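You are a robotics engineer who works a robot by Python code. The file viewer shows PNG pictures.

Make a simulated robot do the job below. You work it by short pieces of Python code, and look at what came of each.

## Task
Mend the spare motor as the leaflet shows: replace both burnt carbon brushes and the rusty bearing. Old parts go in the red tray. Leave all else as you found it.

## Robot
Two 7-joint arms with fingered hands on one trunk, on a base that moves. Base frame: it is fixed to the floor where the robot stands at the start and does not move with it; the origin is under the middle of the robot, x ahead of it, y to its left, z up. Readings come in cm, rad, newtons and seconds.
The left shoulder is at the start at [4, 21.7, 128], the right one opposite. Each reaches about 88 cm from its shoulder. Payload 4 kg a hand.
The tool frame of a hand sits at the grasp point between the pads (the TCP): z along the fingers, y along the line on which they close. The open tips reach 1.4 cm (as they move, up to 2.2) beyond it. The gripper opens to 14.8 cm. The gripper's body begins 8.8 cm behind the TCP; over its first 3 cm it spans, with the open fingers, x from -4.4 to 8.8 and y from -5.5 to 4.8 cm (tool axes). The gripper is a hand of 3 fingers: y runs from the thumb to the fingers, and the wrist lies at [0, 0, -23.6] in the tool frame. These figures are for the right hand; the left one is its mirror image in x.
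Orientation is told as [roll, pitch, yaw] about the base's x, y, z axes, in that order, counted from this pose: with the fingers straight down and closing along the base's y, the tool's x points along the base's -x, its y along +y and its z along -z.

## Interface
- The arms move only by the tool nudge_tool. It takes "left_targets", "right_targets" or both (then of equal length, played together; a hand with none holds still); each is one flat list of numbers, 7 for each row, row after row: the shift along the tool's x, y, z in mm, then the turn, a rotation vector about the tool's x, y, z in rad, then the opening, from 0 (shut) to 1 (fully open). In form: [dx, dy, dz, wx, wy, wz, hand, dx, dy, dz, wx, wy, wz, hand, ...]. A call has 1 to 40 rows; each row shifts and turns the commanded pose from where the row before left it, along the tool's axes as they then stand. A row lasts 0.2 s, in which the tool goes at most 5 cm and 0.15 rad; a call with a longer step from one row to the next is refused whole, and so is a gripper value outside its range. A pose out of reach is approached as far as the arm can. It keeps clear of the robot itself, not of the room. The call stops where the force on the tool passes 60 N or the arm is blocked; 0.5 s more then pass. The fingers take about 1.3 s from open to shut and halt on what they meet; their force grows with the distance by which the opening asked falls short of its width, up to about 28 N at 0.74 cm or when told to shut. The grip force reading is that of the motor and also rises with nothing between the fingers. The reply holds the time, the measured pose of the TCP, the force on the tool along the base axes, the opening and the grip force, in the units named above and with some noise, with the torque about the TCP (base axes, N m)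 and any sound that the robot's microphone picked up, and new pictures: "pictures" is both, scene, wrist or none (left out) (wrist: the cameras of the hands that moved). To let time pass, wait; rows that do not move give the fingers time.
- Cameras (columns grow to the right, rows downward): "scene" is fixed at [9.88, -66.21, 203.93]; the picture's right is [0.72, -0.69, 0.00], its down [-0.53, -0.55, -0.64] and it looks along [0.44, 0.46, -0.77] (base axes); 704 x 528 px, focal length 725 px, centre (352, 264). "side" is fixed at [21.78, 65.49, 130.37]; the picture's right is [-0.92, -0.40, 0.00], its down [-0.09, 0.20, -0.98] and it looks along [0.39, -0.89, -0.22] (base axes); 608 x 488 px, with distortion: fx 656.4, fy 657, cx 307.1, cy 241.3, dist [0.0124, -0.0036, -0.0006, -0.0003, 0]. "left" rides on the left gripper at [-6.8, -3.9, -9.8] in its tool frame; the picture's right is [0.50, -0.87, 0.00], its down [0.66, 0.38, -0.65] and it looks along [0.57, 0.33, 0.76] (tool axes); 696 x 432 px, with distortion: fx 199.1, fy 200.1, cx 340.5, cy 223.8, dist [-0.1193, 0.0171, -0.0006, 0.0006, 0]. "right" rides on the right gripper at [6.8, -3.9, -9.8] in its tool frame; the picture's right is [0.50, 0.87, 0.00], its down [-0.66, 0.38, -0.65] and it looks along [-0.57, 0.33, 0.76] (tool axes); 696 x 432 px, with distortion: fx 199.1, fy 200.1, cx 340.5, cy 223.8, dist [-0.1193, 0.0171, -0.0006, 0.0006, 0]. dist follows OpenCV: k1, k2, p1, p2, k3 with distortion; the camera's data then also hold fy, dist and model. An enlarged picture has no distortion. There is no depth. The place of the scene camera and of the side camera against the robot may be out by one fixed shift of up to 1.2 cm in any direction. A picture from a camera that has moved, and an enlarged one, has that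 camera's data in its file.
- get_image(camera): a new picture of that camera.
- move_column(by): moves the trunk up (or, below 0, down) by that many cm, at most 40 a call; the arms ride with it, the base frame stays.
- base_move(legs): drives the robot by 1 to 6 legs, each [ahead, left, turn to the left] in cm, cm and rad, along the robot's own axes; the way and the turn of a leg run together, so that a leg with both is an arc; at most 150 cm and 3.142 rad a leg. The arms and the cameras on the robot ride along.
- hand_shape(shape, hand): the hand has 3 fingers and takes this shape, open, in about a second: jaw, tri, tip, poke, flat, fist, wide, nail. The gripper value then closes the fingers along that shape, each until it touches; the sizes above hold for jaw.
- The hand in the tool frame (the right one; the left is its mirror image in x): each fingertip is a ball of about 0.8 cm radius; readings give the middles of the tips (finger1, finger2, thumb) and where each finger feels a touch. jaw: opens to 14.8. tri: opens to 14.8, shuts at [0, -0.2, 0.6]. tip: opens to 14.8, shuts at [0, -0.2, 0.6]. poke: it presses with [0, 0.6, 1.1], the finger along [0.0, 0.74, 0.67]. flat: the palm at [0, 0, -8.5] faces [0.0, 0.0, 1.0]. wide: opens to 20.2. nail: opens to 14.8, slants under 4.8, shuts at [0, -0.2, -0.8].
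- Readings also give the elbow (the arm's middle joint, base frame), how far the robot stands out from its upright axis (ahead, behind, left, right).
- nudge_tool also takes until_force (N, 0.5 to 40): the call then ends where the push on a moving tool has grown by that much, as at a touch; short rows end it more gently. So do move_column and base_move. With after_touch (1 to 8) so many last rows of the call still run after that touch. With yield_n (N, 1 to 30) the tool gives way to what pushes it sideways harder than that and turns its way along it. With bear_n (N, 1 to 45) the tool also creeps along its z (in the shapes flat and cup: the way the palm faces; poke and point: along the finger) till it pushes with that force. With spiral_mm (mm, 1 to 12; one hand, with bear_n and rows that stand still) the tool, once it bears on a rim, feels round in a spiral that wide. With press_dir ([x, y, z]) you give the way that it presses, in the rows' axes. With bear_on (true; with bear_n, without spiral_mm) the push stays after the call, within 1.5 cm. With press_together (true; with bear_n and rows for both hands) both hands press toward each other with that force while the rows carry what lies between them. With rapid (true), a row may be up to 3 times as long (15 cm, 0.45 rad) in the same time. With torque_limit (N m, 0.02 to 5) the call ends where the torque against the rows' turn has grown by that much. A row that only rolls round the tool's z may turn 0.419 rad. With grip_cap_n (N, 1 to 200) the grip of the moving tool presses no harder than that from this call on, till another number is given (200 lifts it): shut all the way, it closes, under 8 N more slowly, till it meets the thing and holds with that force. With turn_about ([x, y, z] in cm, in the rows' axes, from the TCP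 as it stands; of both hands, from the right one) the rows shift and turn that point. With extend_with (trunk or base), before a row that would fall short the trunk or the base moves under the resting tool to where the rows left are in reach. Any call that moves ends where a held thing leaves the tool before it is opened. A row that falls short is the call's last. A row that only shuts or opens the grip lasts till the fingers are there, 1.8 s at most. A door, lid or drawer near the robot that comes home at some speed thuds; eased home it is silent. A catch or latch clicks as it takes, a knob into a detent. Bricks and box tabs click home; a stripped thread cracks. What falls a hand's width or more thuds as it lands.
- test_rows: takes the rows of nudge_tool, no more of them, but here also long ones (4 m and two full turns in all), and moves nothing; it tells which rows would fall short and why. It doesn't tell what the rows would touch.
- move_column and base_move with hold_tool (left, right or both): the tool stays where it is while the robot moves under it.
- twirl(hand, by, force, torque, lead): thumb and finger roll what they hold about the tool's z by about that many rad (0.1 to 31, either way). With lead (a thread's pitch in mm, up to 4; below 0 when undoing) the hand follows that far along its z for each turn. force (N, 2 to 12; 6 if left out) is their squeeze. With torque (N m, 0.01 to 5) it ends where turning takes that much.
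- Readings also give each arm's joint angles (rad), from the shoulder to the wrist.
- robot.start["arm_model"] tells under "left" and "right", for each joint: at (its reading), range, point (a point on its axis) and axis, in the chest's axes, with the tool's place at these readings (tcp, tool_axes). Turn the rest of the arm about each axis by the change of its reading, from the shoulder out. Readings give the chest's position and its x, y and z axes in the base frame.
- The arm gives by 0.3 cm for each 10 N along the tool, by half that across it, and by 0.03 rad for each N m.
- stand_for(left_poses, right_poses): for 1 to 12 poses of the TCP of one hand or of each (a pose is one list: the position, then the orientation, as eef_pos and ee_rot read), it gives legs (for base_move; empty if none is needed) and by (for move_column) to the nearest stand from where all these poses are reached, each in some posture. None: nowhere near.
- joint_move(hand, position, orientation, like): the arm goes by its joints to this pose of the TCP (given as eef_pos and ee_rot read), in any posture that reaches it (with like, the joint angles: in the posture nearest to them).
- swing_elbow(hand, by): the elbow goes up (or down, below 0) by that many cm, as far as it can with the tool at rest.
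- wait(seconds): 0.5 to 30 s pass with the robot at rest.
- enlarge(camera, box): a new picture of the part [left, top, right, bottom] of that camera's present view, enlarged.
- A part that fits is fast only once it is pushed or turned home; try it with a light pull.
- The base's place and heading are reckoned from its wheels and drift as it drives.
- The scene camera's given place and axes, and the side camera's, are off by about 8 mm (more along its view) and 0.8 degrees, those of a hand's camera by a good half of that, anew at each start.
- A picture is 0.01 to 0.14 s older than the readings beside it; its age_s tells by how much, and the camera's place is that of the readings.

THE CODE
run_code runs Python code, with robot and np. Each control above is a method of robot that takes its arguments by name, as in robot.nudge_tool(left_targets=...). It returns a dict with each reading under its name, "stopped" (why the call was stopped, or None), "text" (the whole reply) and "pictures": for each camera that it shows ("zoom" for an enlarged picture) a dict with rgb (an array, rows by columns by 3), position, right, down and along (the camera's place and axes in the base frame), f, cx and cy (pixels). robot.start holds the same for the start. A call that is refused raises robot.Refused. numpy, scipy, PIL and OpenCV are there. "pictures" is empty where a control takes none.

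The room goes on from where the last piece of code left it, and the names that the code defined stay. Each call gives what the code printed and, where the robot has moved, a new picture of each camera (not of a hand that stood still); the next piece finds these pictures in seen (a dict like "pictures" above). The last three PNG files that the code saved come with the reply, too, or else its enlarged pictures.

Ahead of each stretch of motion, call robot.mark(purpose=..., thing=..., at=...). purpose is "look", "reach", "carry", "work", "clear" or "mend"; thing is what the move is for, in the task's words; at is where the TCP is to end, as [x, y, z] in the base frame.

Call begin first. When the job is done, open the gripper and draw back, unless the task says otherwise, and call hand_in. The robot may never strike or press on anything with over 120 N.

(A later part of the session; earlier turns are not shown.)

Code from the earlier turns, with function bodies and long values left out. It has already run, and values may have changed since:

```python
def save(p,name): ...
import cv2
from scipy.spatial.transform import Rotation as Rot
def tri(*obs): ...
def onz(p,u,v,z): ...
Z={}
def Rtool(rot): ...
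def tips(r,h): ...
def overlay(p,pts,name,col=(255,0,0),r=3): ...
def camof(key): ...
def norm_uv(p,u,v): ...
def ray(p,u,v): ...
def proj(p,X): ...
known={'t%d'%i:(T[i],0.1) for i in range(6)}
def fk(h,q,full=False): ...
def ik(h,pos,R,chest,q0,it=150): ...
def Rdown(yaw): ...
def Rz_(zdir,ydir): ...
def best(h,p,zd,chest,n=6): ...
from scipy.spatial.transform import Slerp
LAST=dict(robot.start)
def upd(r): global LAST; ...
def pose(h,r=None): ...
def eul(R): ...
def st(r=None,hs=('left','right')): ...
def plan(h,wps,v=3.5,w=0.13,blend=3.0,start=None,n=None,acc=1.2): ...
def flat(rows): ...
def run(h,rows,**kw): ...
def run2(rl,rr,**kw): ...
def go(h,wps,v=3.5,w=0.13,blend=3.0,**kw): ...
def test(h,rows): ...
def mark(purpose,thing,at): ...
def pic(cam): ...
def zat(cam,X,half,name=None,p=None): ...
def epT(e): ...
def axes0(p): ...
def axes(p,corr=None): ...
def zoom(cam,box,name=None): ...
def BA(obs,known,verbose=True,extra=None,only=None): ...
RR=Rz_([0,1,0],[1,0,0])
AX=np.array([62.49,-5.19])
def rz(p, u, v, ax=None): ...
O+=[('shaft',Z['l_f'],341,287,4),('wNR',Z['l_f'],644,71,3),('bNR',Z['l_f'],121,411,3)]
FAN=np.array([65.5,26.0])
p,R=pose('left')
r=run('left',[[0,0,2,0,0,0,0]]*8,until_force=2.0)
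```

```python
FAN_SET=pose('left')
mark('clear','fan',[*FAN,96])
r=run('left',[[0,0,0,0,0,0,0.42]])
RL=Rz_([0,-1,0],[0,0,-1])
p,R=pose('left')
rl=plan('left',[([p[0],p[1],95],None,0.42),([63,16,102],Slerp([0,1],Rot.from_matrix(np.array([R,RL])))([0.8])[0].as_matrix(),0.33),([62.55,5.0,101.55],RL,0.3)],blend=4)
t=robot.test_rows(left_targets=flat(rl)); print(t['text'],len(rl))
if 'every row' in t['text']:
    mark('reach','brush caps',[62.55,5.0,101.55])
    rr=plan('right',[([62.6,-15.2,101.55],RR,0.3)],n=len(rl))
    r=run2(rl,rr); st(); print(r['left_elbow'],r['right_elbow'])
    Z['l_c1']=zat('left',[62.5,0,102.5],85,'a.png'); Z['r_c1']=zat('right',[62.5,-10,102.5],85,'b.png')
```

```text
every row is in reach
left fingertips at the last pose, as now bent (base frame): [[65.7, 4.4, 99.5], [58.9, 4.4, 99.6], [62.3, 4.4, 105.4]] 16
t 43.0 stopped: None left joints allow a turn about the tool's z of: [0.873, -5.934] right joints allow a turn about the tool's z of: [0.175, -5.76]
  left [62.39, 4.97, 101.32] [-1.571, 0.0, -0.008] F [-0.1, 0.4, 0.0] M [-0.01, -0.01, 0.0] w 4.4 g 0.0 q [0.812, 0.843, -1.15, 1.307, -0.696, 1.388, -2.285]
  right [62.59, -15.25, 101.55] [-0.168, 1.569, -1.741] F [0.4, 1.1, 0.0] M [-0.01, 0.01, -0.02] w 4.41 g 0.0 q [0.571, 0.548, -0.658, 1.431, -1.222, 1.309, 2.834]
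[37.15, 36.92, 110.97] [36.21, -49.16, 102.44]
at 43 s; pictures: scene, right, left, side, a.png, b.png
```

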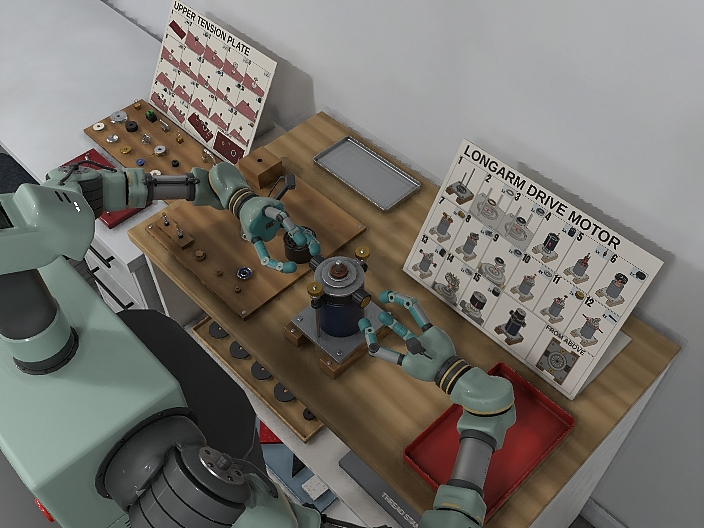

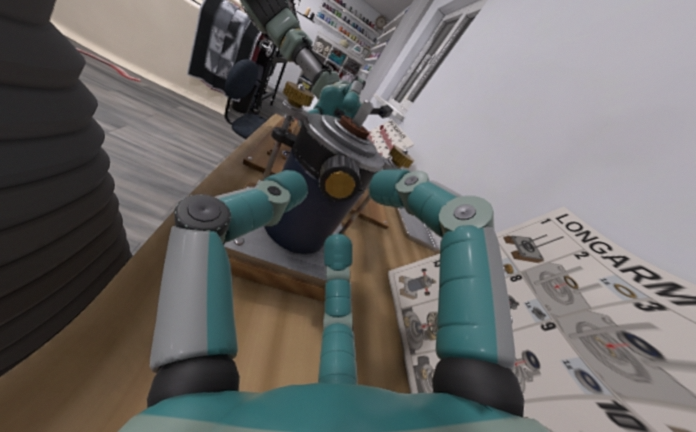

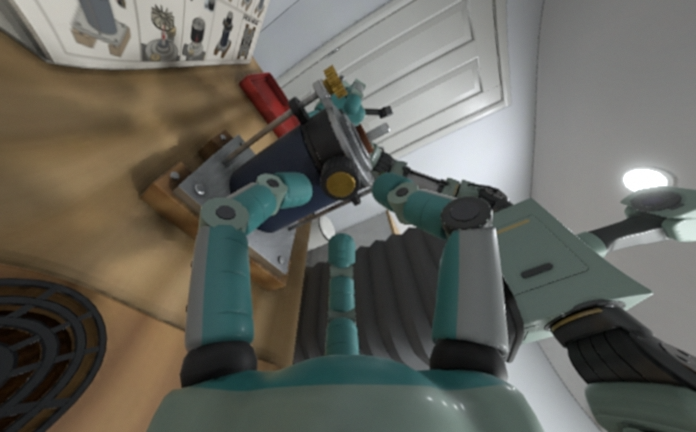

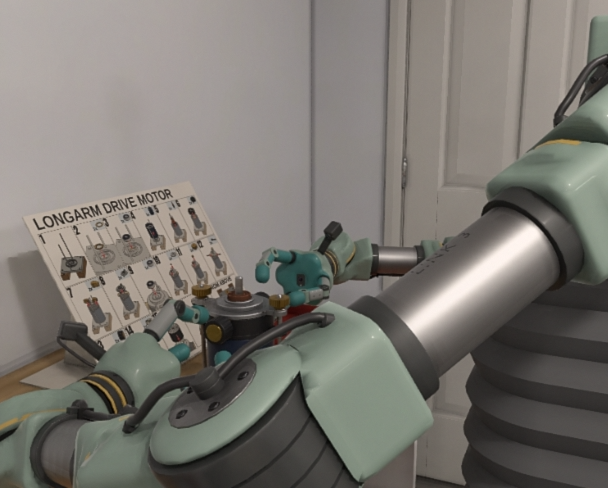

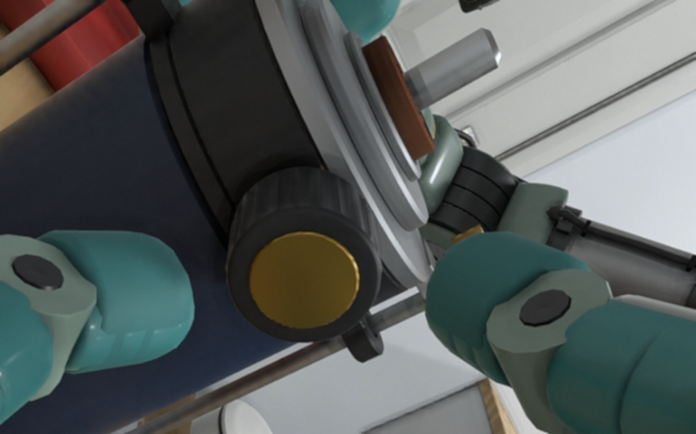

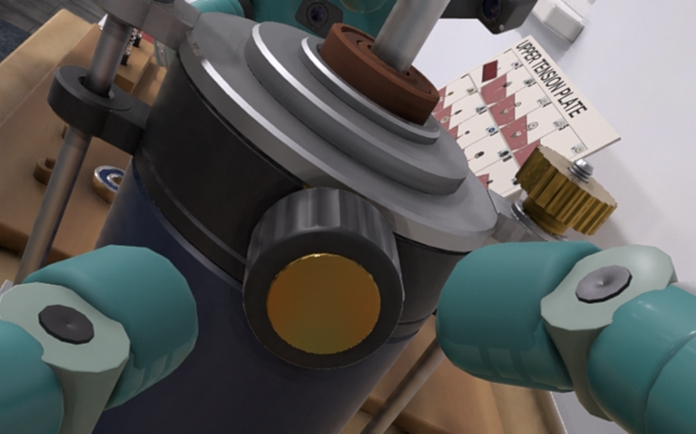

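```python
O+=[('capL',Z['l_c1'],304,279,3),('shaft',Z['l_c1'],493,45,3),('capR',Z['r_c1'],324,303,3),('rodF',Z['r_c1'],584,166,3)]
O=[o for o in O if not (o[0]=='cover' and o[1] is Z['r_m'])]
def extra(X):
    c=(X['rodF']+X['rodN'])/2; m=(X['capL']+X['capR'])/2
    return [*(X['shaft'][:2]-c[:2])/.03,*(X['cover'][:2]-c[:2])/.03,*(m[:2]-c[:2])/.03,(X['capL'][2]-X['capR'][2])/.03,(X['rodF'][2]-X['rodN'][2])/.03,
            (X['capL']-X['capR'])@(X['rodF']-X['rodN'])/12/.03,(X['bNR'][2]-X['bNL'][2])/.03,(X['bNR'][2]-X['bFR'][2])/.03,(X['brL'][2]-X['brR'][2])/.03]
X=BA(O,known,extra=extra,only=['cover','shaft','rodF','rodN','capR','capL','plFR','plNL','plNR','plFL','brg','bNR','brR','brL','wNR'])
```

```text
scene [-0.64  0.13  2.24] [ -3.6 -13.1   6.7]
side [-0.14  0.31  0.49] [-6.3 -1.9  0.2]
left [-0.08  0.2  -0.26] [ 8.4  4.1 -0.4]
right [0.04 0.3  0.38] [11.5 -0.   1.6]
{0: array([-0.09, -0.13, -0.02, -5.25])}
bNR [51.27 10.63 87.48] ri(-1,-2) le(-0,0) le(0,-0) ri(-1,-1) ri(1,0) le(1,-1) sc(-0,-0) le(-1,0) ri(0,0) le(-1,2)
brL [53.44 39.57 91.95] sc(-0,0) le(-0,-1)
brR [53.48 34.57 91.95] sc(-0,0) ri(-0,1) le(1,-0) sc(0,-0)
brg [57.21 17.85 88.13] le(-1,0) ri(-0,-2) ri(1,1) le(1,-1) sc(0,0) le(-1,3)
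capL [ 62.43   1.22 101.6 ] si(-0,0) le(3,5) le(0,0)
capR [ 62.55 -11.68 101.6 ] ri(-0,0) sc(-0,0) ri(-2,-2) sc(-1,0) ri(2,2)
cover [ 62.47  -5.22 107.58] sc(0,0) si(1,1) le(1,-1) ri(1,0) le(-1,1)
plFL [67.98  0.33 90.53] le(1,0) si(-1,0)
plFR [ 68.09 -10.59  90.52] sc(1,0) ri(-0,-1) ri(1,1) le(-1,4) sc(1,-0)
plNL [56.79  0.13 90.55] si(1,-0) ri(-0,-1) ri(-0,-1) le(-1,-0) le(1,0) ri(-0,1) sc(0,-1)
plNR [ 56.89 -10.65  90.52] si(-0,-0) ri(0,-0) ri(-0,0) sc(-0,0)
rodF [ 68.17  -5.17 105.2 ] sc(1,0) si(-1,-0) le(2,-1) ri(-0,1) le(-2,2) ri(-1,-1) ri(-0,2)
rodN [ 56.77  -5.27 105.21] sc(-0,0) si(-1,0) le(2,1) ri(-0,0) le(-2,-1) ri(-0,1)
shaft [ 62.46  -5.21 106.98] sc(-1,1) si(-0,-0) ri(4,0) le(2,-8) le(2,1)
wNR [ 54.68 -10.28  89.23] si(1,-0) ri(-1,-1) ri(-1,-0) le(-2,1) sc(0,-0) le(-1,-0)
at 43 s; pictures: none, as the robot has not moved
```

```python
AX=np.array([62.47,-5.22]); MY=0.009; ZB=101.6
U=np.array([-np.sin(MY),np.cos(MY),0]); W=np.array([np.cos(MY),np.sin(MY),0]); C0=np.array([*AX,ZB])
RR=Rz_(U,W); RL=Rz_(-U,[0,0,-1])
mark('reach','brush caps',C0-6.2*U)
r=run2(plan('left',[(C0+6.2*U,RL,0.29)],n=4),plan('right',[(C0-6.2*U,RR,0.29)],n=4)); st()
r=run2(np.array([[0,0,0,0,0,0,0.]]),np.array([[0,0,0,0,0,0,0.]]),grip_cap_n=18); st()
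CAPG={'left':pose('left'),'right':pose('right')}
mark('work','right brush cap: pull off',C0-7.4*U)
r=run('right',[[0,0,-1.5,0,0,0,0]]*7,until_force=16); st(hs=['right'])
zoom('scene',[315,265,395,325],'a.png'); zoom('right',[280,150,400,240],'b.png');
```

```text
t 44.5 stopped: None left joints allow a turn about the tool's z of: [0.873, -5.934] right joints allow a turn about the tool's z of: [0.175, -5.76]
  left [62.41, 1.06, 101.92] [-1.573, 0.002, 0.01] F [0.7, -0.3, 0.0] M [0.03, -0.04, -0.02] w 4.27 g 0.1 q [0.798, 0.808, -1.138, 1.4, -0.674, 1.225, -2.19]
  right [62.4, -11.58, 101.47] [-0.709, 1.567, -2.271] F [0.4, 0.7, 0.0] M [-0.01, 0.0, -0.03] w 4.32 g 0.0 q [0.586, 0.489, -0.695, 1.447, -1.246, 1.237, 2.892]
t 45.9 stopped: None left joints allow a turn about the tool's z of: [0.873, -5.934] right joints allow a turn about the tool's z of: [0.175, -5.76]
  left [62.41, 1.08, 101.87] [-1.571, 0.002, 0.01] F [-0.2, 0.2, 0.6] M [0.02, 0.02, -0.02] w 2.5 g 15.5 q [0.798, 0.808, -1.138, 1.4, -0.674, 1.223, -2.19]
     left_mean force [-0.02, -0.14, -0.08]
     left_touch [[-1.54, 0.86, 0.6], [1.27, 0.68, 0.6], [-0.07, -1.29, 0.52]]
  right [62.41, -11.53, 101.49] [-0.57, 1.568, -2.133] F [0.2, 1.3, 0.8] M [0.02, -0.04, -0.01] w 2.73 g 12.7 q [0.586, 0.489, -0.695, 1.447, -1.246, 1.237, 2.892]
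     right_mean force [0.31, 0.05, -0.09]
     right_touch [[1.4, 0.71, 0.52], [-1.43, 0.78, 0.52], [-0.02, -1.38, 0.59]]
t 48.3 stopped: stopped in row 7 (right hand): the force on the tool changed by as much as was asked; the commanded pose now lies on the row's line, as far along as the tool got right joints allow a turn about the tool's z of: [0.175, -5.76] stopped in row 7 (right hand): the force on the tool changed by as much as was asked; the commanded pose now lies on the row's line, as far along as the tool got
  right [62.39, -11.6, 101.48] [-0.724, 1.57, -2.284] F [0.5, 5.4, 1.5] M [0.03, 0.02, -0.02] w 2.67 g 18.1 q [0.586, 0.492, -0.696, 1.445, -1.239, 1.241, 2.885]
     right_touch [[1.33, 0.79, 0.6], [-1.36, 0.81, 0.5], [-0.02, -1.44, 0.52]]
at 48 s; pictures: scene, right, left, side, a.png, b.png
```

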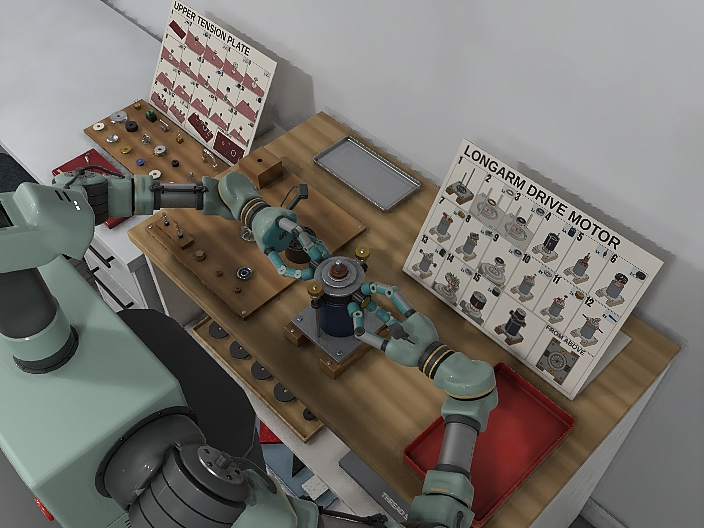

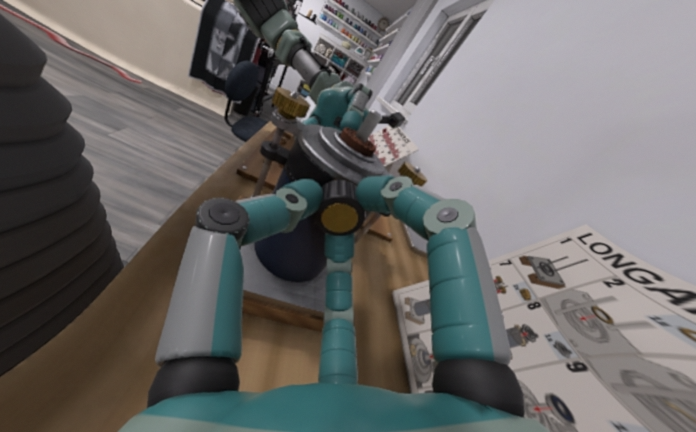

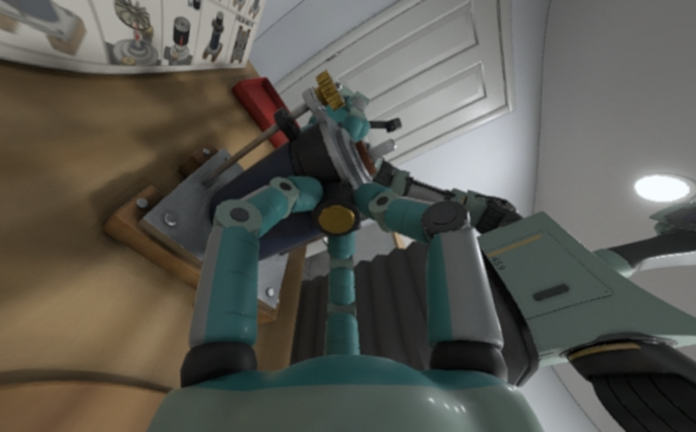

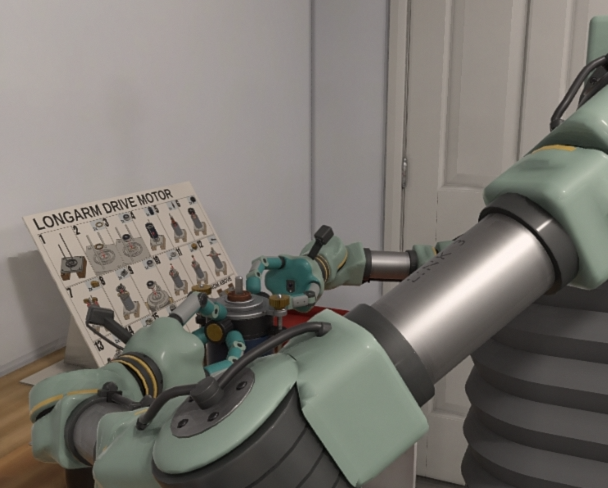

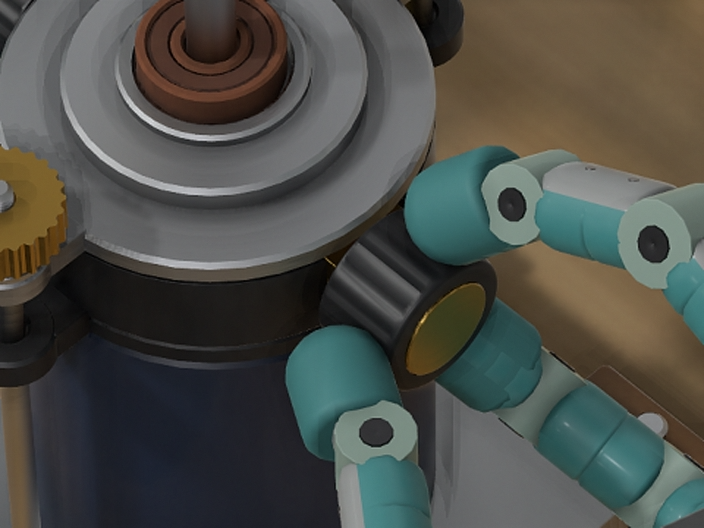

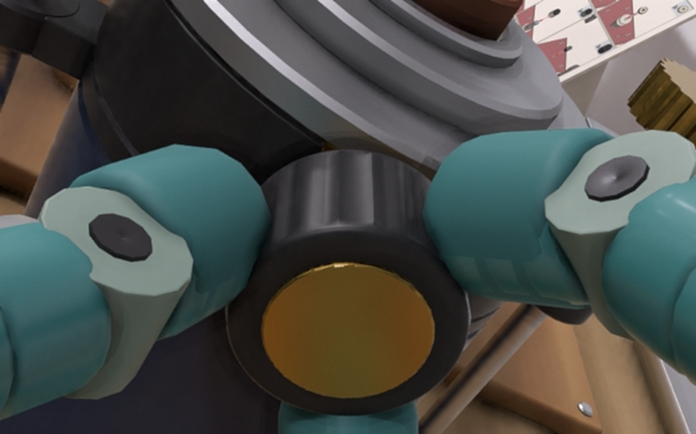

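```python
Z['sc_capb']=zoom('scene',[335,280,385,318])
mark('work','right brush cap: unscrew',C0-6.6*U)
r=upd(robot.twirl(hand='right',by=-6.3,force=8,lead=-1.25)); print(r['text'])
zoom('scene',[315,265,395,325],'a.png'); zoom('right',[280,150,400,240],'b.png');
```

```text
time_s: 84.4
left_eef_pos: [62.35, 0.92, 101.89]
left_ee_rot: [-1.571, 0.002, 0.01]
left_contact_force: [0.8, 1.6, 0.2]
left_mean force: [1.09, 1.2, 0.11]
left_moment: [0.04, 0.03, 0.0]
left_gripper_width: 2.53
left_grasp_force: 12.1
left_shape: jaw
left_fingertips: [[-1.9, 1.14, 0.56], [1.63, 1.05, 0.64], [-0.04, -1.81, 0.53]]
left_touch: [[-1.53, 0.88, 0.55], [1.32, 0.79, 0.54], [-0.1, -1.3, 0.5]]
left_joint angles: [0.798, 0.808, -1.138, 1.405, -0.674, 1.218, -2.187]
left_elbow: [37.26, 35.9, 110.17]
right_eef_pos: [62.71, -11.75, 101.67]
right_ee_rot: [-1.779, -1.533, -2.92]
right_contact_force: [-0.1, -0.4, -0.5]
right_mean force: [-0.04, -0.03, -0.19]
right_moment: [0.02, 0.02, -0.01]
right_gripper_width: 3.67
right_grasp_force: 0.1
right_shape: tip
right_fingertips: [[2.25, 1.33, 0.62], [-2.33, 1.28, 0.62], [-0.04, -2.73, 0.6]]
right_joint angles: [0.583, 0.482, -0.679, 1.431, -1.251, 1.265, -0.305]
right_elbow: [37.06, -46.95, 101.82]
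trunk travel left (down, up): [-45.2, 5.4]
robot x, y, heading: [13.03, -9.73, -0.002]
stands out: [58.7, 27.6, 53.9, 44.8]
chest position: [13.64, -10.19, 128.1]
chest axes: [[1.0, -0.0018, -0.0045], [0.0018, 1.0, -0.0008], [0.0045, 0.0007, 1.0]]
fingers rolled: -6.301
strokes: 4
at 84 s; pictures: scene, right, side, a.png, b.png
```

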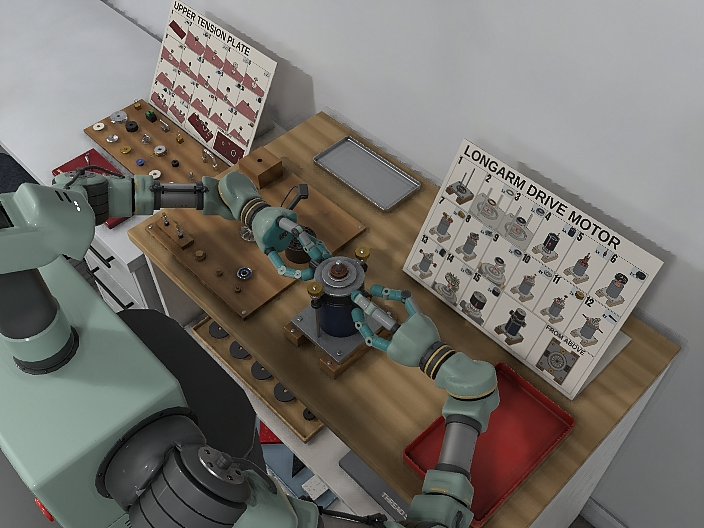

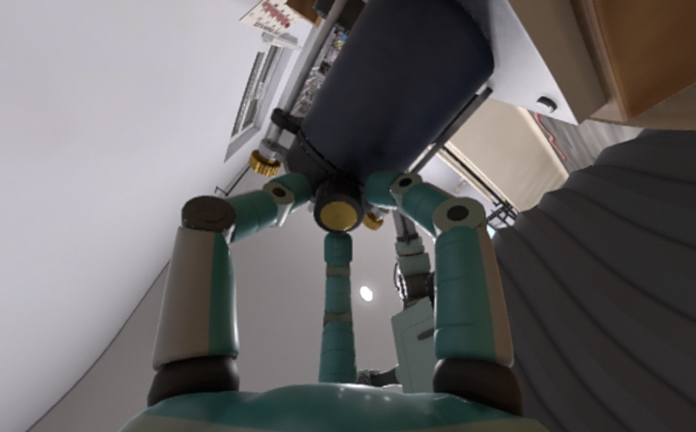

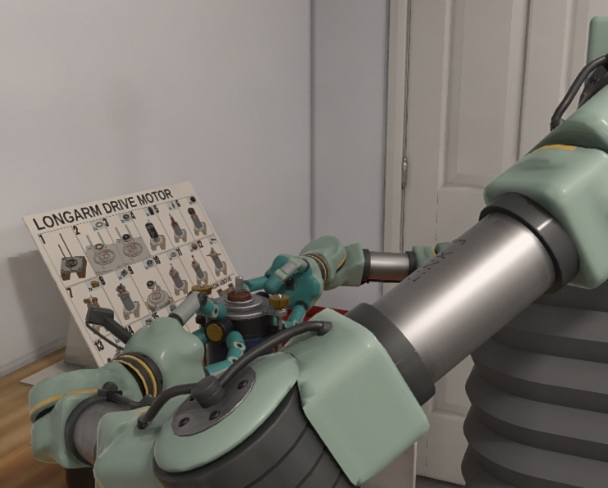

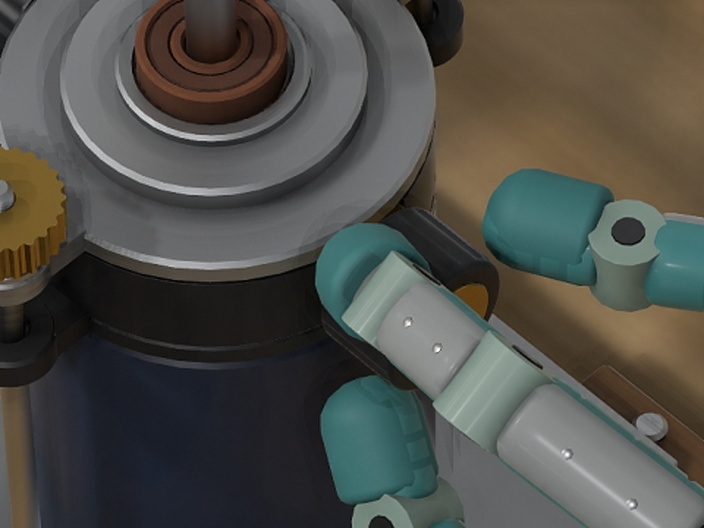

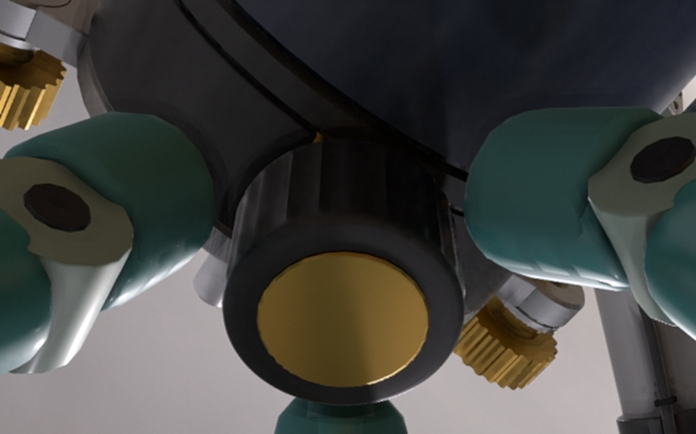

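```python
b=zoom('scene',[335,280,385,318])
A_,B_=Z['sc_capb']['rgb'],b['rgb']
save(np.hstack([A_,B_]),'a.png')
save(np.stack([A_.mean(2),B_.mean(2),B_.mean(2)],2).astype(float).__mul__(1.6).clip(0,255).astype(np.uint8),'b.png')
print(proj(b,X['capR']),proj(b,X['capR']-0.1*U))
```

```text
[[430.33 304.66]] [[436.04 309.26]]
at 84 s; pictures: a.png, b.png
```

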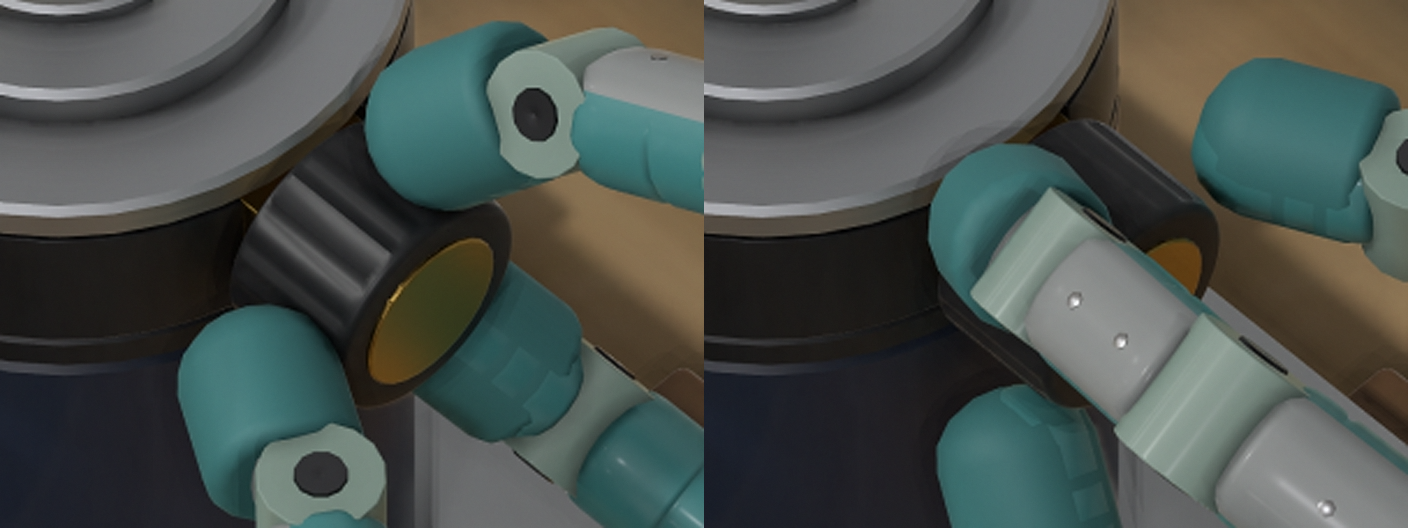

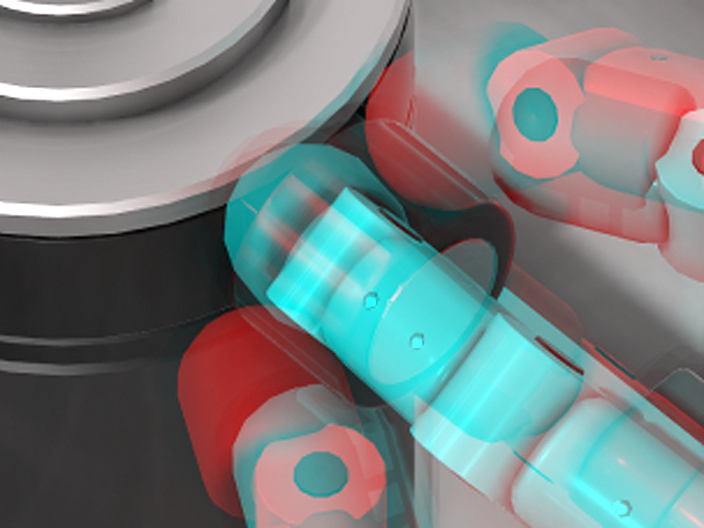

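```python
b=zoom('scene',[310,240,390,310])
A_,B_=Z['sc_cap']['rgb'],b['rgb']
c=lambda I:cv2.resize((I[340:528,340:540].astype(float)*1.7).clip(0,255).astype(np.uint8),None,fx=3.5,fy=3.5,interpolation=cv2.INTER_CUBIC)
save(np.hstack([c(A_),c(B_)]),'a.png')
print((proj(b,X['capR']-0.1*U)-proj(b,X['capR']))*3.5)
for I in (A_,B_):
    m=(I[...,0].astype(int)-I[...,2]>45)&(I[...,0]>90); m[:,:470]=0; m[:,508:]=0; m[:420]=0
    ys,xs=np.nonzero(m[420:470]); print(xs.max(),ys.min()+420)
```

```text
[[10.85  8.74]]
503 429
504 433
at 84 s; pictures: a.png
```

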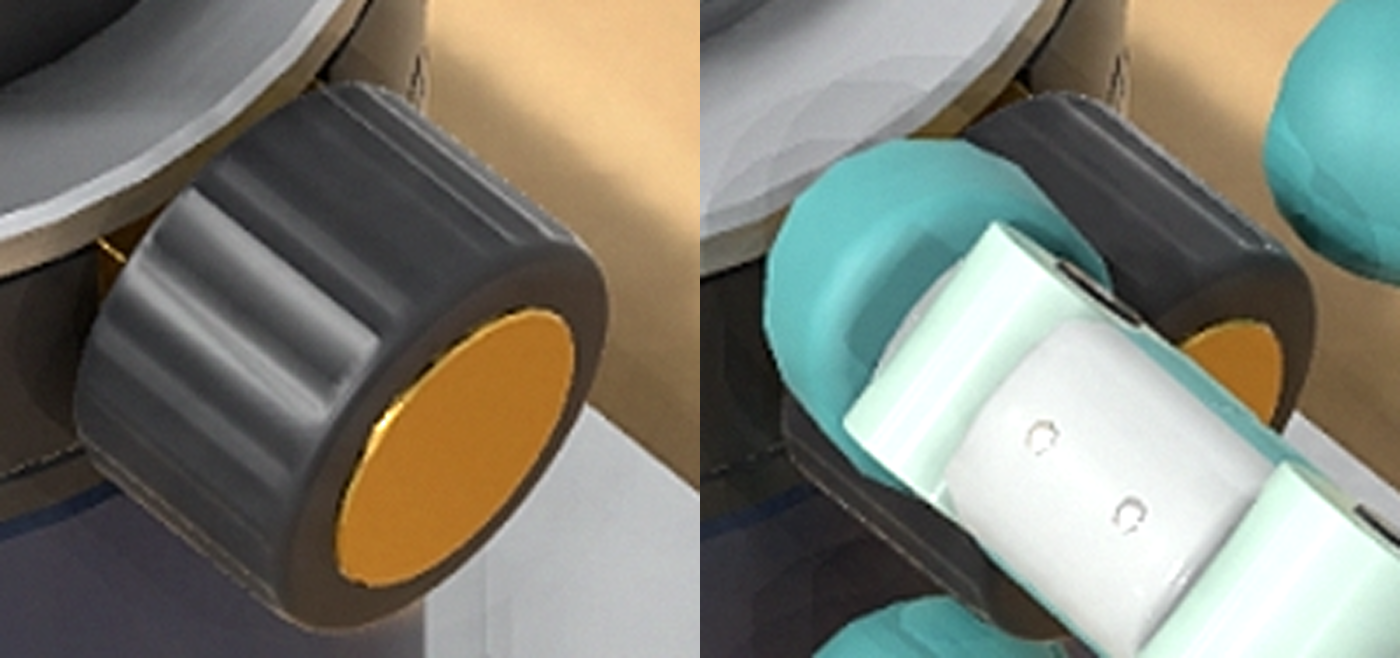

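```python
SG={'right':-1,'left':1}   # outward direction is SG*U
def roll_rows(tot,g,step=0.4,d=(0,0,0)):
    n=int(np.ceil(abs(tot)/step+1)); wts=np.ones(n); wts[0]=wts[-1]=0.5; wts/=wts.sum()
    rows=[];R=np.eye(3)
    for w_ in wts:
        rows.append([*(R.T@(np.array(d)*w_)),0,0,tot*w_,g]); R=R@Rot.from_rotvec([0,0,tot*w_]).as_matrix()
    return np.array(rows)
def axial(h): return float((pose(h)[0]-C0)@U*SG[h])
def room(h):
    import re
    m=re.search(h+r" joints allow a turn about the tool's z of: \[([-\d.]+), ([-\d.]+)\]",LAST['text']); return (float(m[1]),float(m[2])) if m else None
mark('work','right brush cap: unscrew',C0-7*U)
r=run('right',[[0,0,0,0,0,0,0.0]],grip_cap_n=14); st(hs=['right'])
a0=axial('right')
r=run('right',roll_rows(-2.45,0),bear_n=3,press_dir=[0,0,-1]); st(hs=['right']); print(a0,axial('right'))
```

```text
t 85.9 stopped: None right joints allow a turn about the tool's z of: [4.538, -2.618]
  right [62.71, -11.74, 101.66] [-1.772, -1.532, -2.931] F [0.3, 0.3, 0.3] M [-0.04, 0.03, 0.01] w 2.54 g 9.7 q [0.583, 0.482, -0.679, 1.431, -1.251, 1.265, -0.305]
     right_mean force [0.1, 0.03, -0.2]
     right_touch [[1.44, 0.72, 0.65], [-1.33, 0.67, 0.47], [-0.06, -1.51, 0.51]]
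t 88.2 stopped: None right joints allow a turn about the tool's z of: [6.283, -0.175]
  right [62.67, -11.85, 101.58] [-1.578, 0.919, -3.133] F [1.2, 3.4, 0.2] M [0.0, 0.04, -0.02] w 2.56 g 14.1 q [0.536, 0.424, -0.552, 1.433, -1.4, 1.363, -2.73]
     right_touch [[1.49, 0.76, 0.56], [-1.27, 0.78, 0.47], [0.01, -1.54, 0.49]]
6.521895912622519 6.631531462512569
at 88 s; pictures: scene, right, side
```

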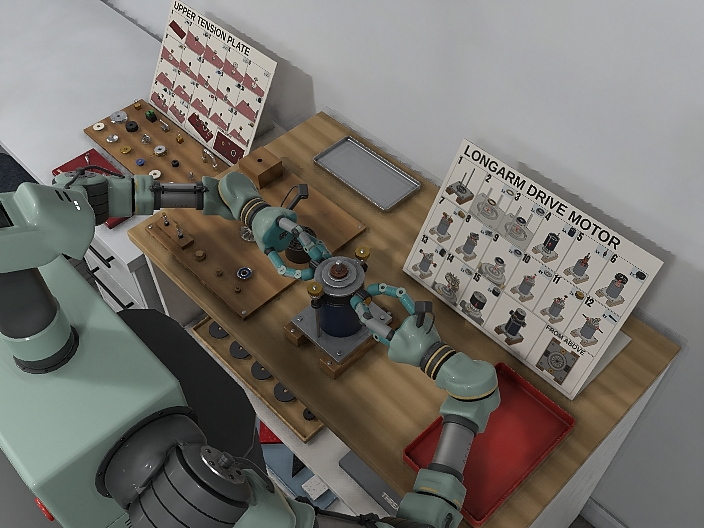

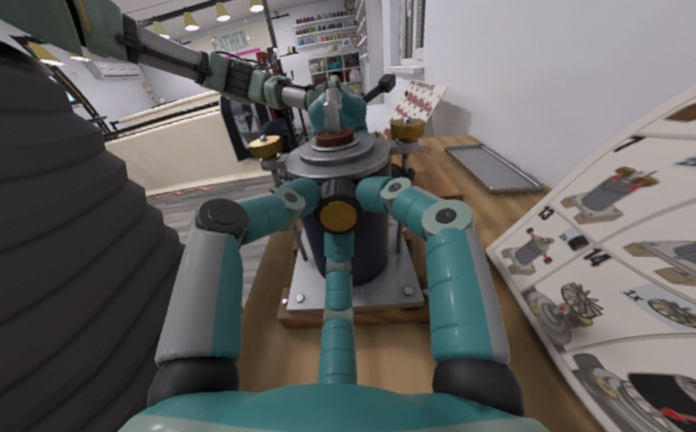

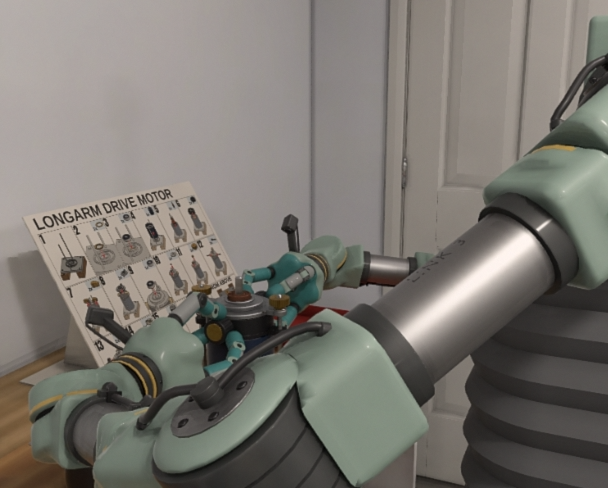

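```python
def recenter_row(h,ax,g):
    p,R=pose(h); t=C0+SG[h]*U*ax; return [*(R.T@(t-p)*10),0,0,0,g]
def undo_stroke(h,ang,ax):
    r=run(h,np.vstack([[0,0,0,0,0,0,0.27],roll_rows(ang,0.27,0.41)]))
    row=recenter_row(h,ax,0.27)
    r=run(h,([row] if np.linalg.norm(row[:3])>1.5 else [])+[[0,0,0,0,0,0,0.0]],grip_cap_n=14)
    a0=axial(h)
    r=run(h,roll_rows(-ang,0,0.41),bear_n=3,press_dir=[0,0,-1])
    print('stroke',round(a0,2),'->',round(axial(h),2),r[h+'_contact_force'],r[h+'_moment'],r[h+'_gripper_width'],r[h+'_joint angles'][6],r['stopped'],r.get('heard'),r['time_s'])
    return axial(h)-a0, float(np.array(r[h+'_contact_force'])@U*-SG[h])
TURN={'right':6.3+2.45,'left':0}
for i in range(2):
    d,f=undo_stroke('right',5.55,6.2+TURN['right']/6.283*0.1); TURN['right']+=5.55
    if d>0.45 or f<1.0 or LAST['stopped']: break
st(hs=['right'])
zoom('scene',[315,265,395,325],'a.png'); zoom('right',[280,140,400,240],'b.png');
```

```text
stroke 6.37 -> 6.73 [-0.4, -0.7, 0.5] [0.03, -0.03, 0.02] 2.73 -2.74 None None 98.7
t 98.7 stopped: None right joints allow a turn about the tool's z of: [6.283, -0.175]
  right [62.43, -11.95, 101.5] [-1.588, 0.918, 3.14] F [-0.4, -0.7, 0.5] M [0.03, -0.03, 0.02] w 2.73 g 9.6 q [0.538, 0.436, -0.569, 1.431, -1.37, 1.347, -2.74]
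     right_touch [[1.34, 0.79, 0.46], [-1.27, 0.92, 0.59], [0.04, -1.45, 0.51]]
at 99 s; pictures: scene, side, a.png, b.png
```

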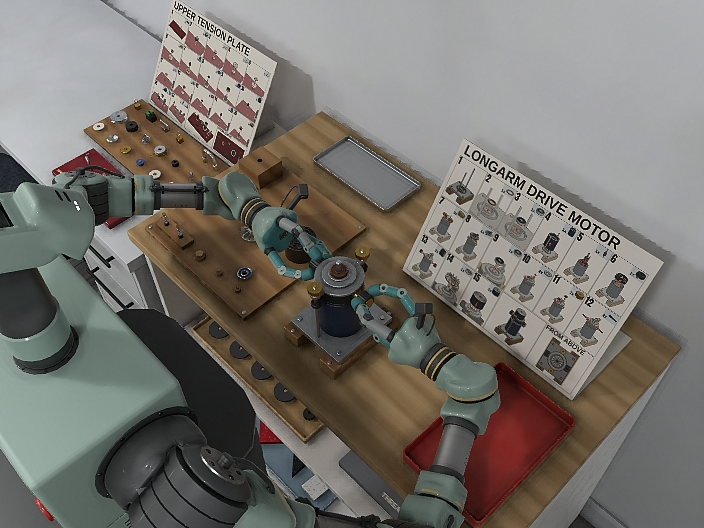

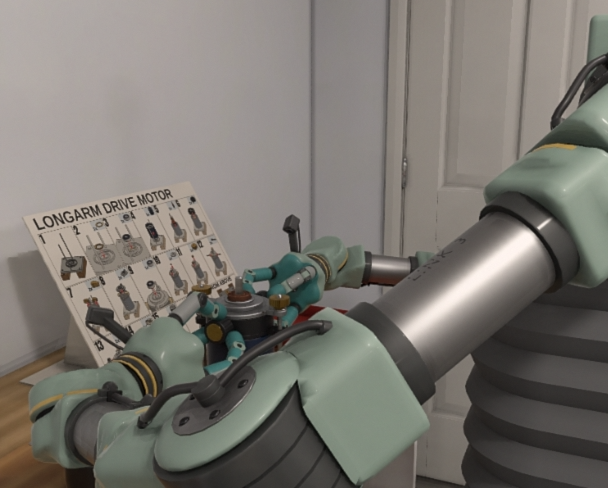

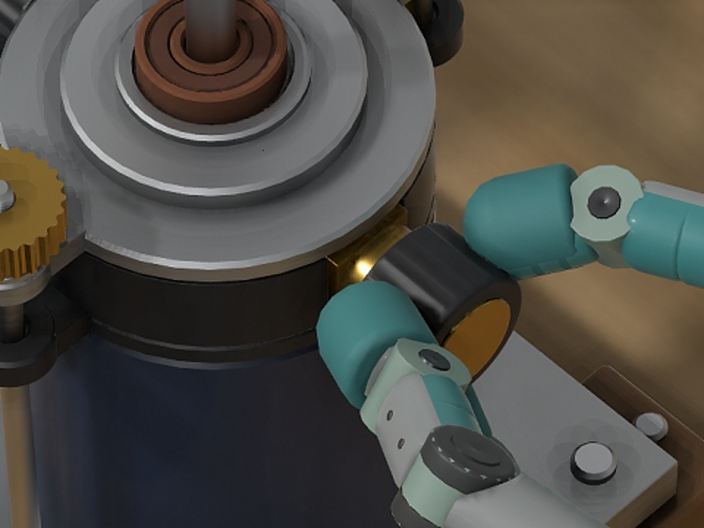

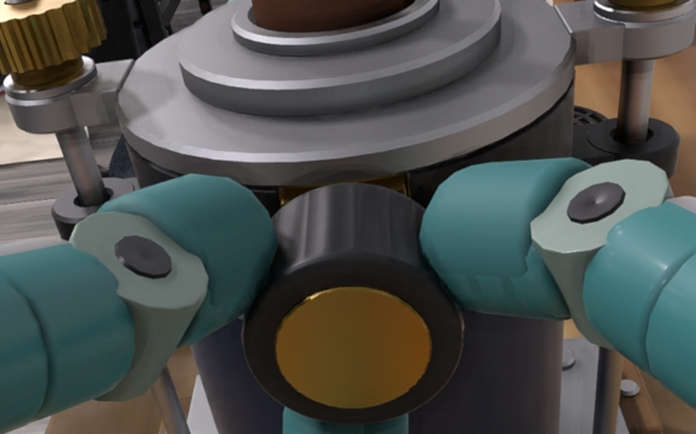

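```python
mark('work','right brush cap: take off',C0-9.5*U)
r=run('right',[[0,0,-2,0,0,0,0]]*5+[[0,0,-3,0,0,0,0]]*6,until_force=5); st(hs=['right']); print(axial('right'))
Z['sc_h']=zoom('scene',[330,270,410,330],'a.png'); Z['r_h']=zoom('right',[280,140,400,240],'b.png');
```

```text
t 101.5 stopped: None right joints allow a turn about the tool's z of: [6.283, -0.175]
  right [62.6, -14.77, 101.44] [-1.589, 0.918, 3.138] F [-0.5, 0.1, 0.3] M [0.01, 0.02, -0.02] w 2.71 g 10.1 q [0.534, 0.483, -0.555, 1.414, -1.342, 1.4, -2.787]
     right_touch [[1.33, 0.79, 0.46], [-1.32, 0.83, 0.58], [0.18, -1.47, 0.54]]
9.550783211815789
at 102 s; pictures: scene, right, side, a.png, b.png
```

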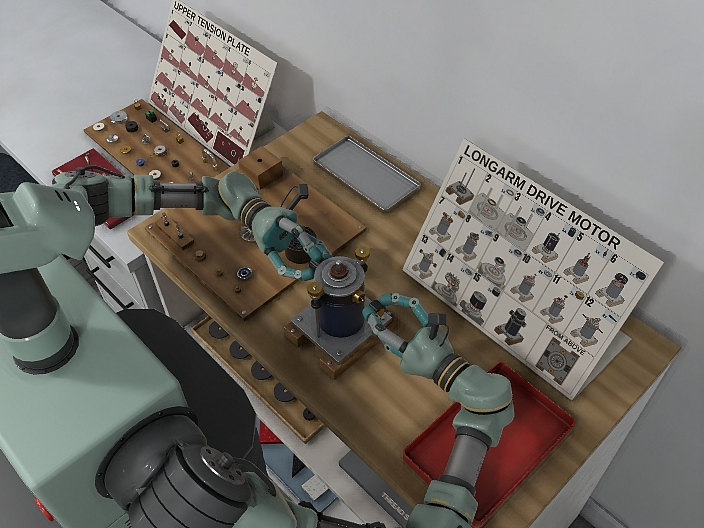

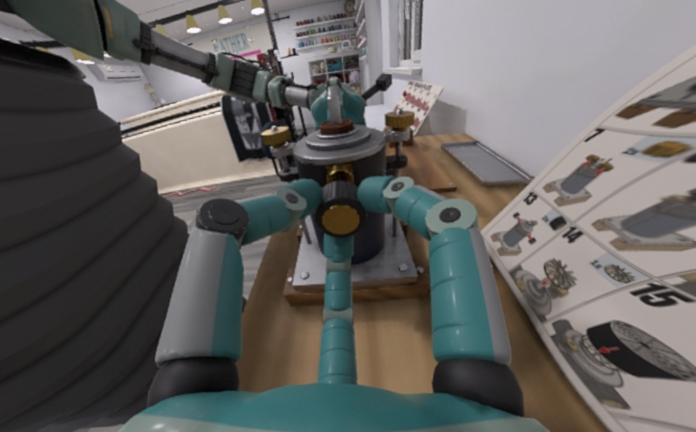

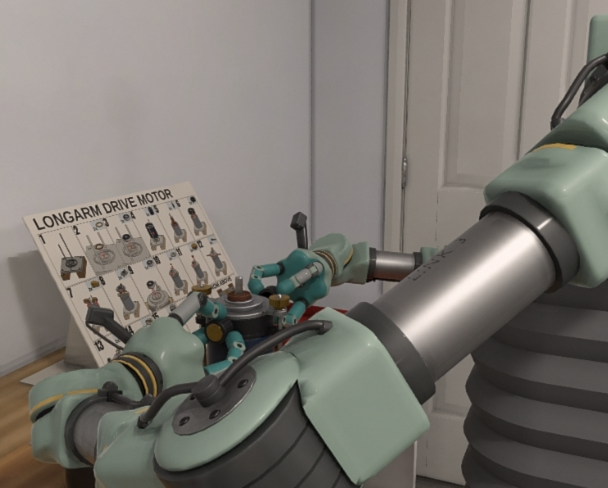

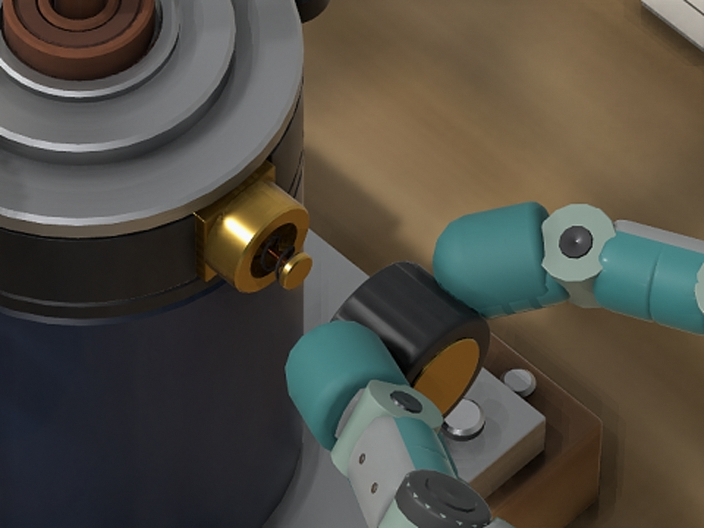

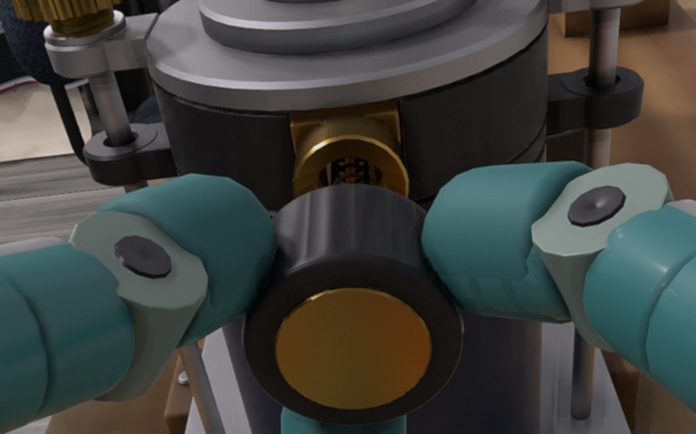

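```python
CAPR=np.array([60.0,-23.5])
p,R=pose('right')
Rv=Rot.from_rotvec([-np.pi/2,0,0]).as_matrix()@R
Rv=Rz_([0,0,-1],Rv[:,1]); print(eul(Rv))
Rv=Rdown(eul(Rv)[2]-0.25)
rr=plan('right',[(p-U*2.5,None,None),([CAPR[0]+.5,CAPR[1]+0.5,97],Slerp([0,1],Rot.from_matrix(np.array([R,Rv])))([0.85])[0].as_matrix(),None),([*CAPR,89.3],Rv,None)],blend=3)
t=robot.test_rows(right_targets=flat(rr)); print(t['text'],len(rr))
if 'every row' in t['text']:
    mark('carry','right brush cap to the table',[*CAPR,88.1])
    r=run('right',rr); st(hs=['right'])
    r=run('right',[[0,0,2,0,0,0,0]]*10,until_force=2.0); st(hs=['right']); print(r['right_elbow'])
    CAPR_SET=pose('right')
    Z['r_h2']=zat('right',C0-6*U,60,'a.png')
```

```text
[ 0.    0.   -2.22]
every row is in reach
right fingertips at the last pose, as now bent (base frame): [[62.1, -23.3, 88.9], [59.2, -25.5, 88.9], [58.8, -22.1, 88.9]] 15
t 105.2 stopped: None right joints allow a turn about the tool's z of: [4.887, -1.745]
  right [59.83, -23.56, 89.49] [0.001, -0.004, -2.47] F [0.0, -0.2, -0.2] M [-0.01, -0.02, 0.03] w 2.67 g 10.2 q [1.136, 0.546, -1.433, 1.77, -2.557, 1.887, -1.648]
     right_touch [[1.45, 0.75, 0.45], [-1.3, 0.82, 0.57], [0.08, -1.46, 0.55]]
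t 108.1 stopped: stopped in row 10 (right hand): the force on the tool changed by as much as was asked; the commanded pose now lies on the row's line, as far along as the tool got right joints allow a turn about the tool's z of: [4.887, -1.745] stopped in row 10 (right hand): the force on the tool changed by as much as was asked; the commanded pose now lies on the row's line, as far along as the tool got
  right [59.99, -23.58, 87.68] [0.0, -0.004, -2.47] F [-0.3, -0.5, 1.5] M [-0.01, 0.01, 0.01] w 2.73 g 11.6 q [1.108, 0.538, -1.442, 1.737, -2.566, 1.848, -1.648]
     right_touch [[1.42, 0.76, 0.55], [-1.27, 0.73, 0.61], [0.09, -1.33, 0.45]]
[46.24, -48.19, 114.14]
at 108 s; pictures: scene, right, side, a.png
```

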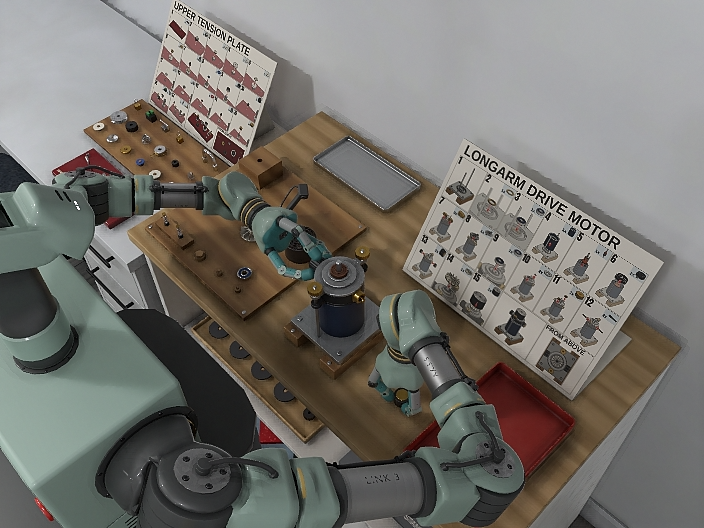

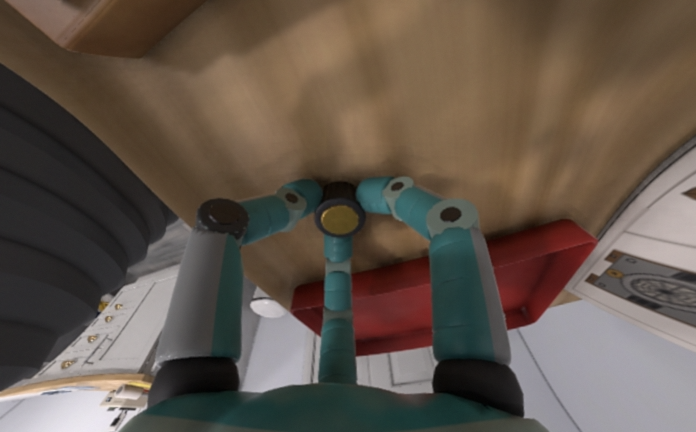

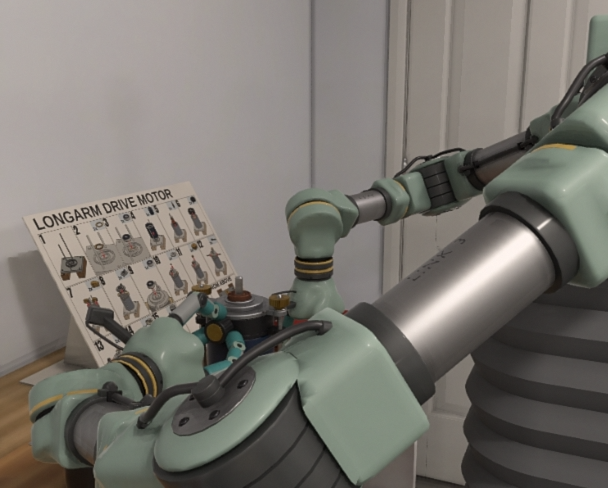

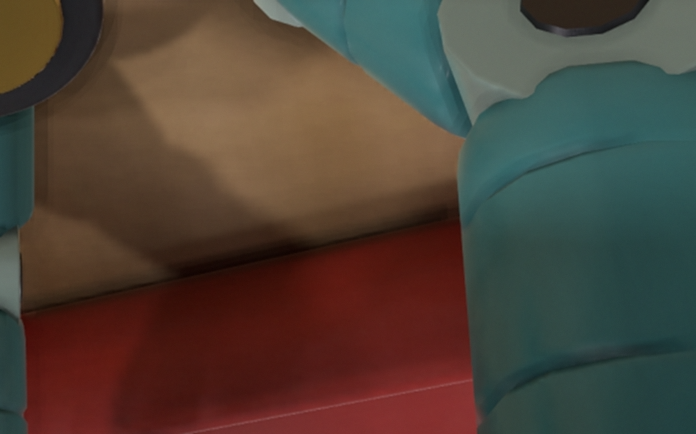

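```python
Z['sc_h2']=zoom('scene',[335,280,385,318],'a.png')
mark('clear','right brush cap',[*CAPR,92])
r=run('right',[[0,0,0,0,0,0,0.28]])
p,R=pose('right')
RRu=Rz_(U,[0,0,-1])   # thumb up
rr=plan('right',[([p[0],p[1],92.5],None,0.28),([61.5,-20.5,100.5],Slerp([0,1],Rot.from_matrix(np.array([R,RRu])))([0.8])[0].as_matrix(),0.2),(C0-9.5*U,RRu,0.14)],blend=3)
t=robot.test_rows(right_targets=flat(rr)); print(t['text'],len(rr))
if 'every row' in t['text']:
    mark('reach','burnt right brush',C0-9.5*U)
    r=run('right',rr); st(hs=['right']); print(r['right_elbow'])
    Z['r_h2']=zat('right',C0-5.8*U,45,'b.png')
```

```text
every row is in reach
right fingertips at the last pose, as now bent (base frame): [[65.1, -14.1, 100.2], [60.1, -14.2, 100.2], [62.6, -14.1, 104.5]] 16
t 113.7 stopped: None right joints allow a turn about the tool's z of: [6.109, -1.047]
  right [62.61, -14.61, 101.54] [-1.572, -0.004, -3.135] F [-0.6, 0.0, 0.4] M [0.02, -0.01, 0.01] w 2.05 g 0.1 q [0.515, 0.454, -0.49, 1.421, -1.424, 1.443, -1.845]
[35.95, -46.74, 100.38]
at 114 s; pictures: scene, right, side, a.png, b.png
```

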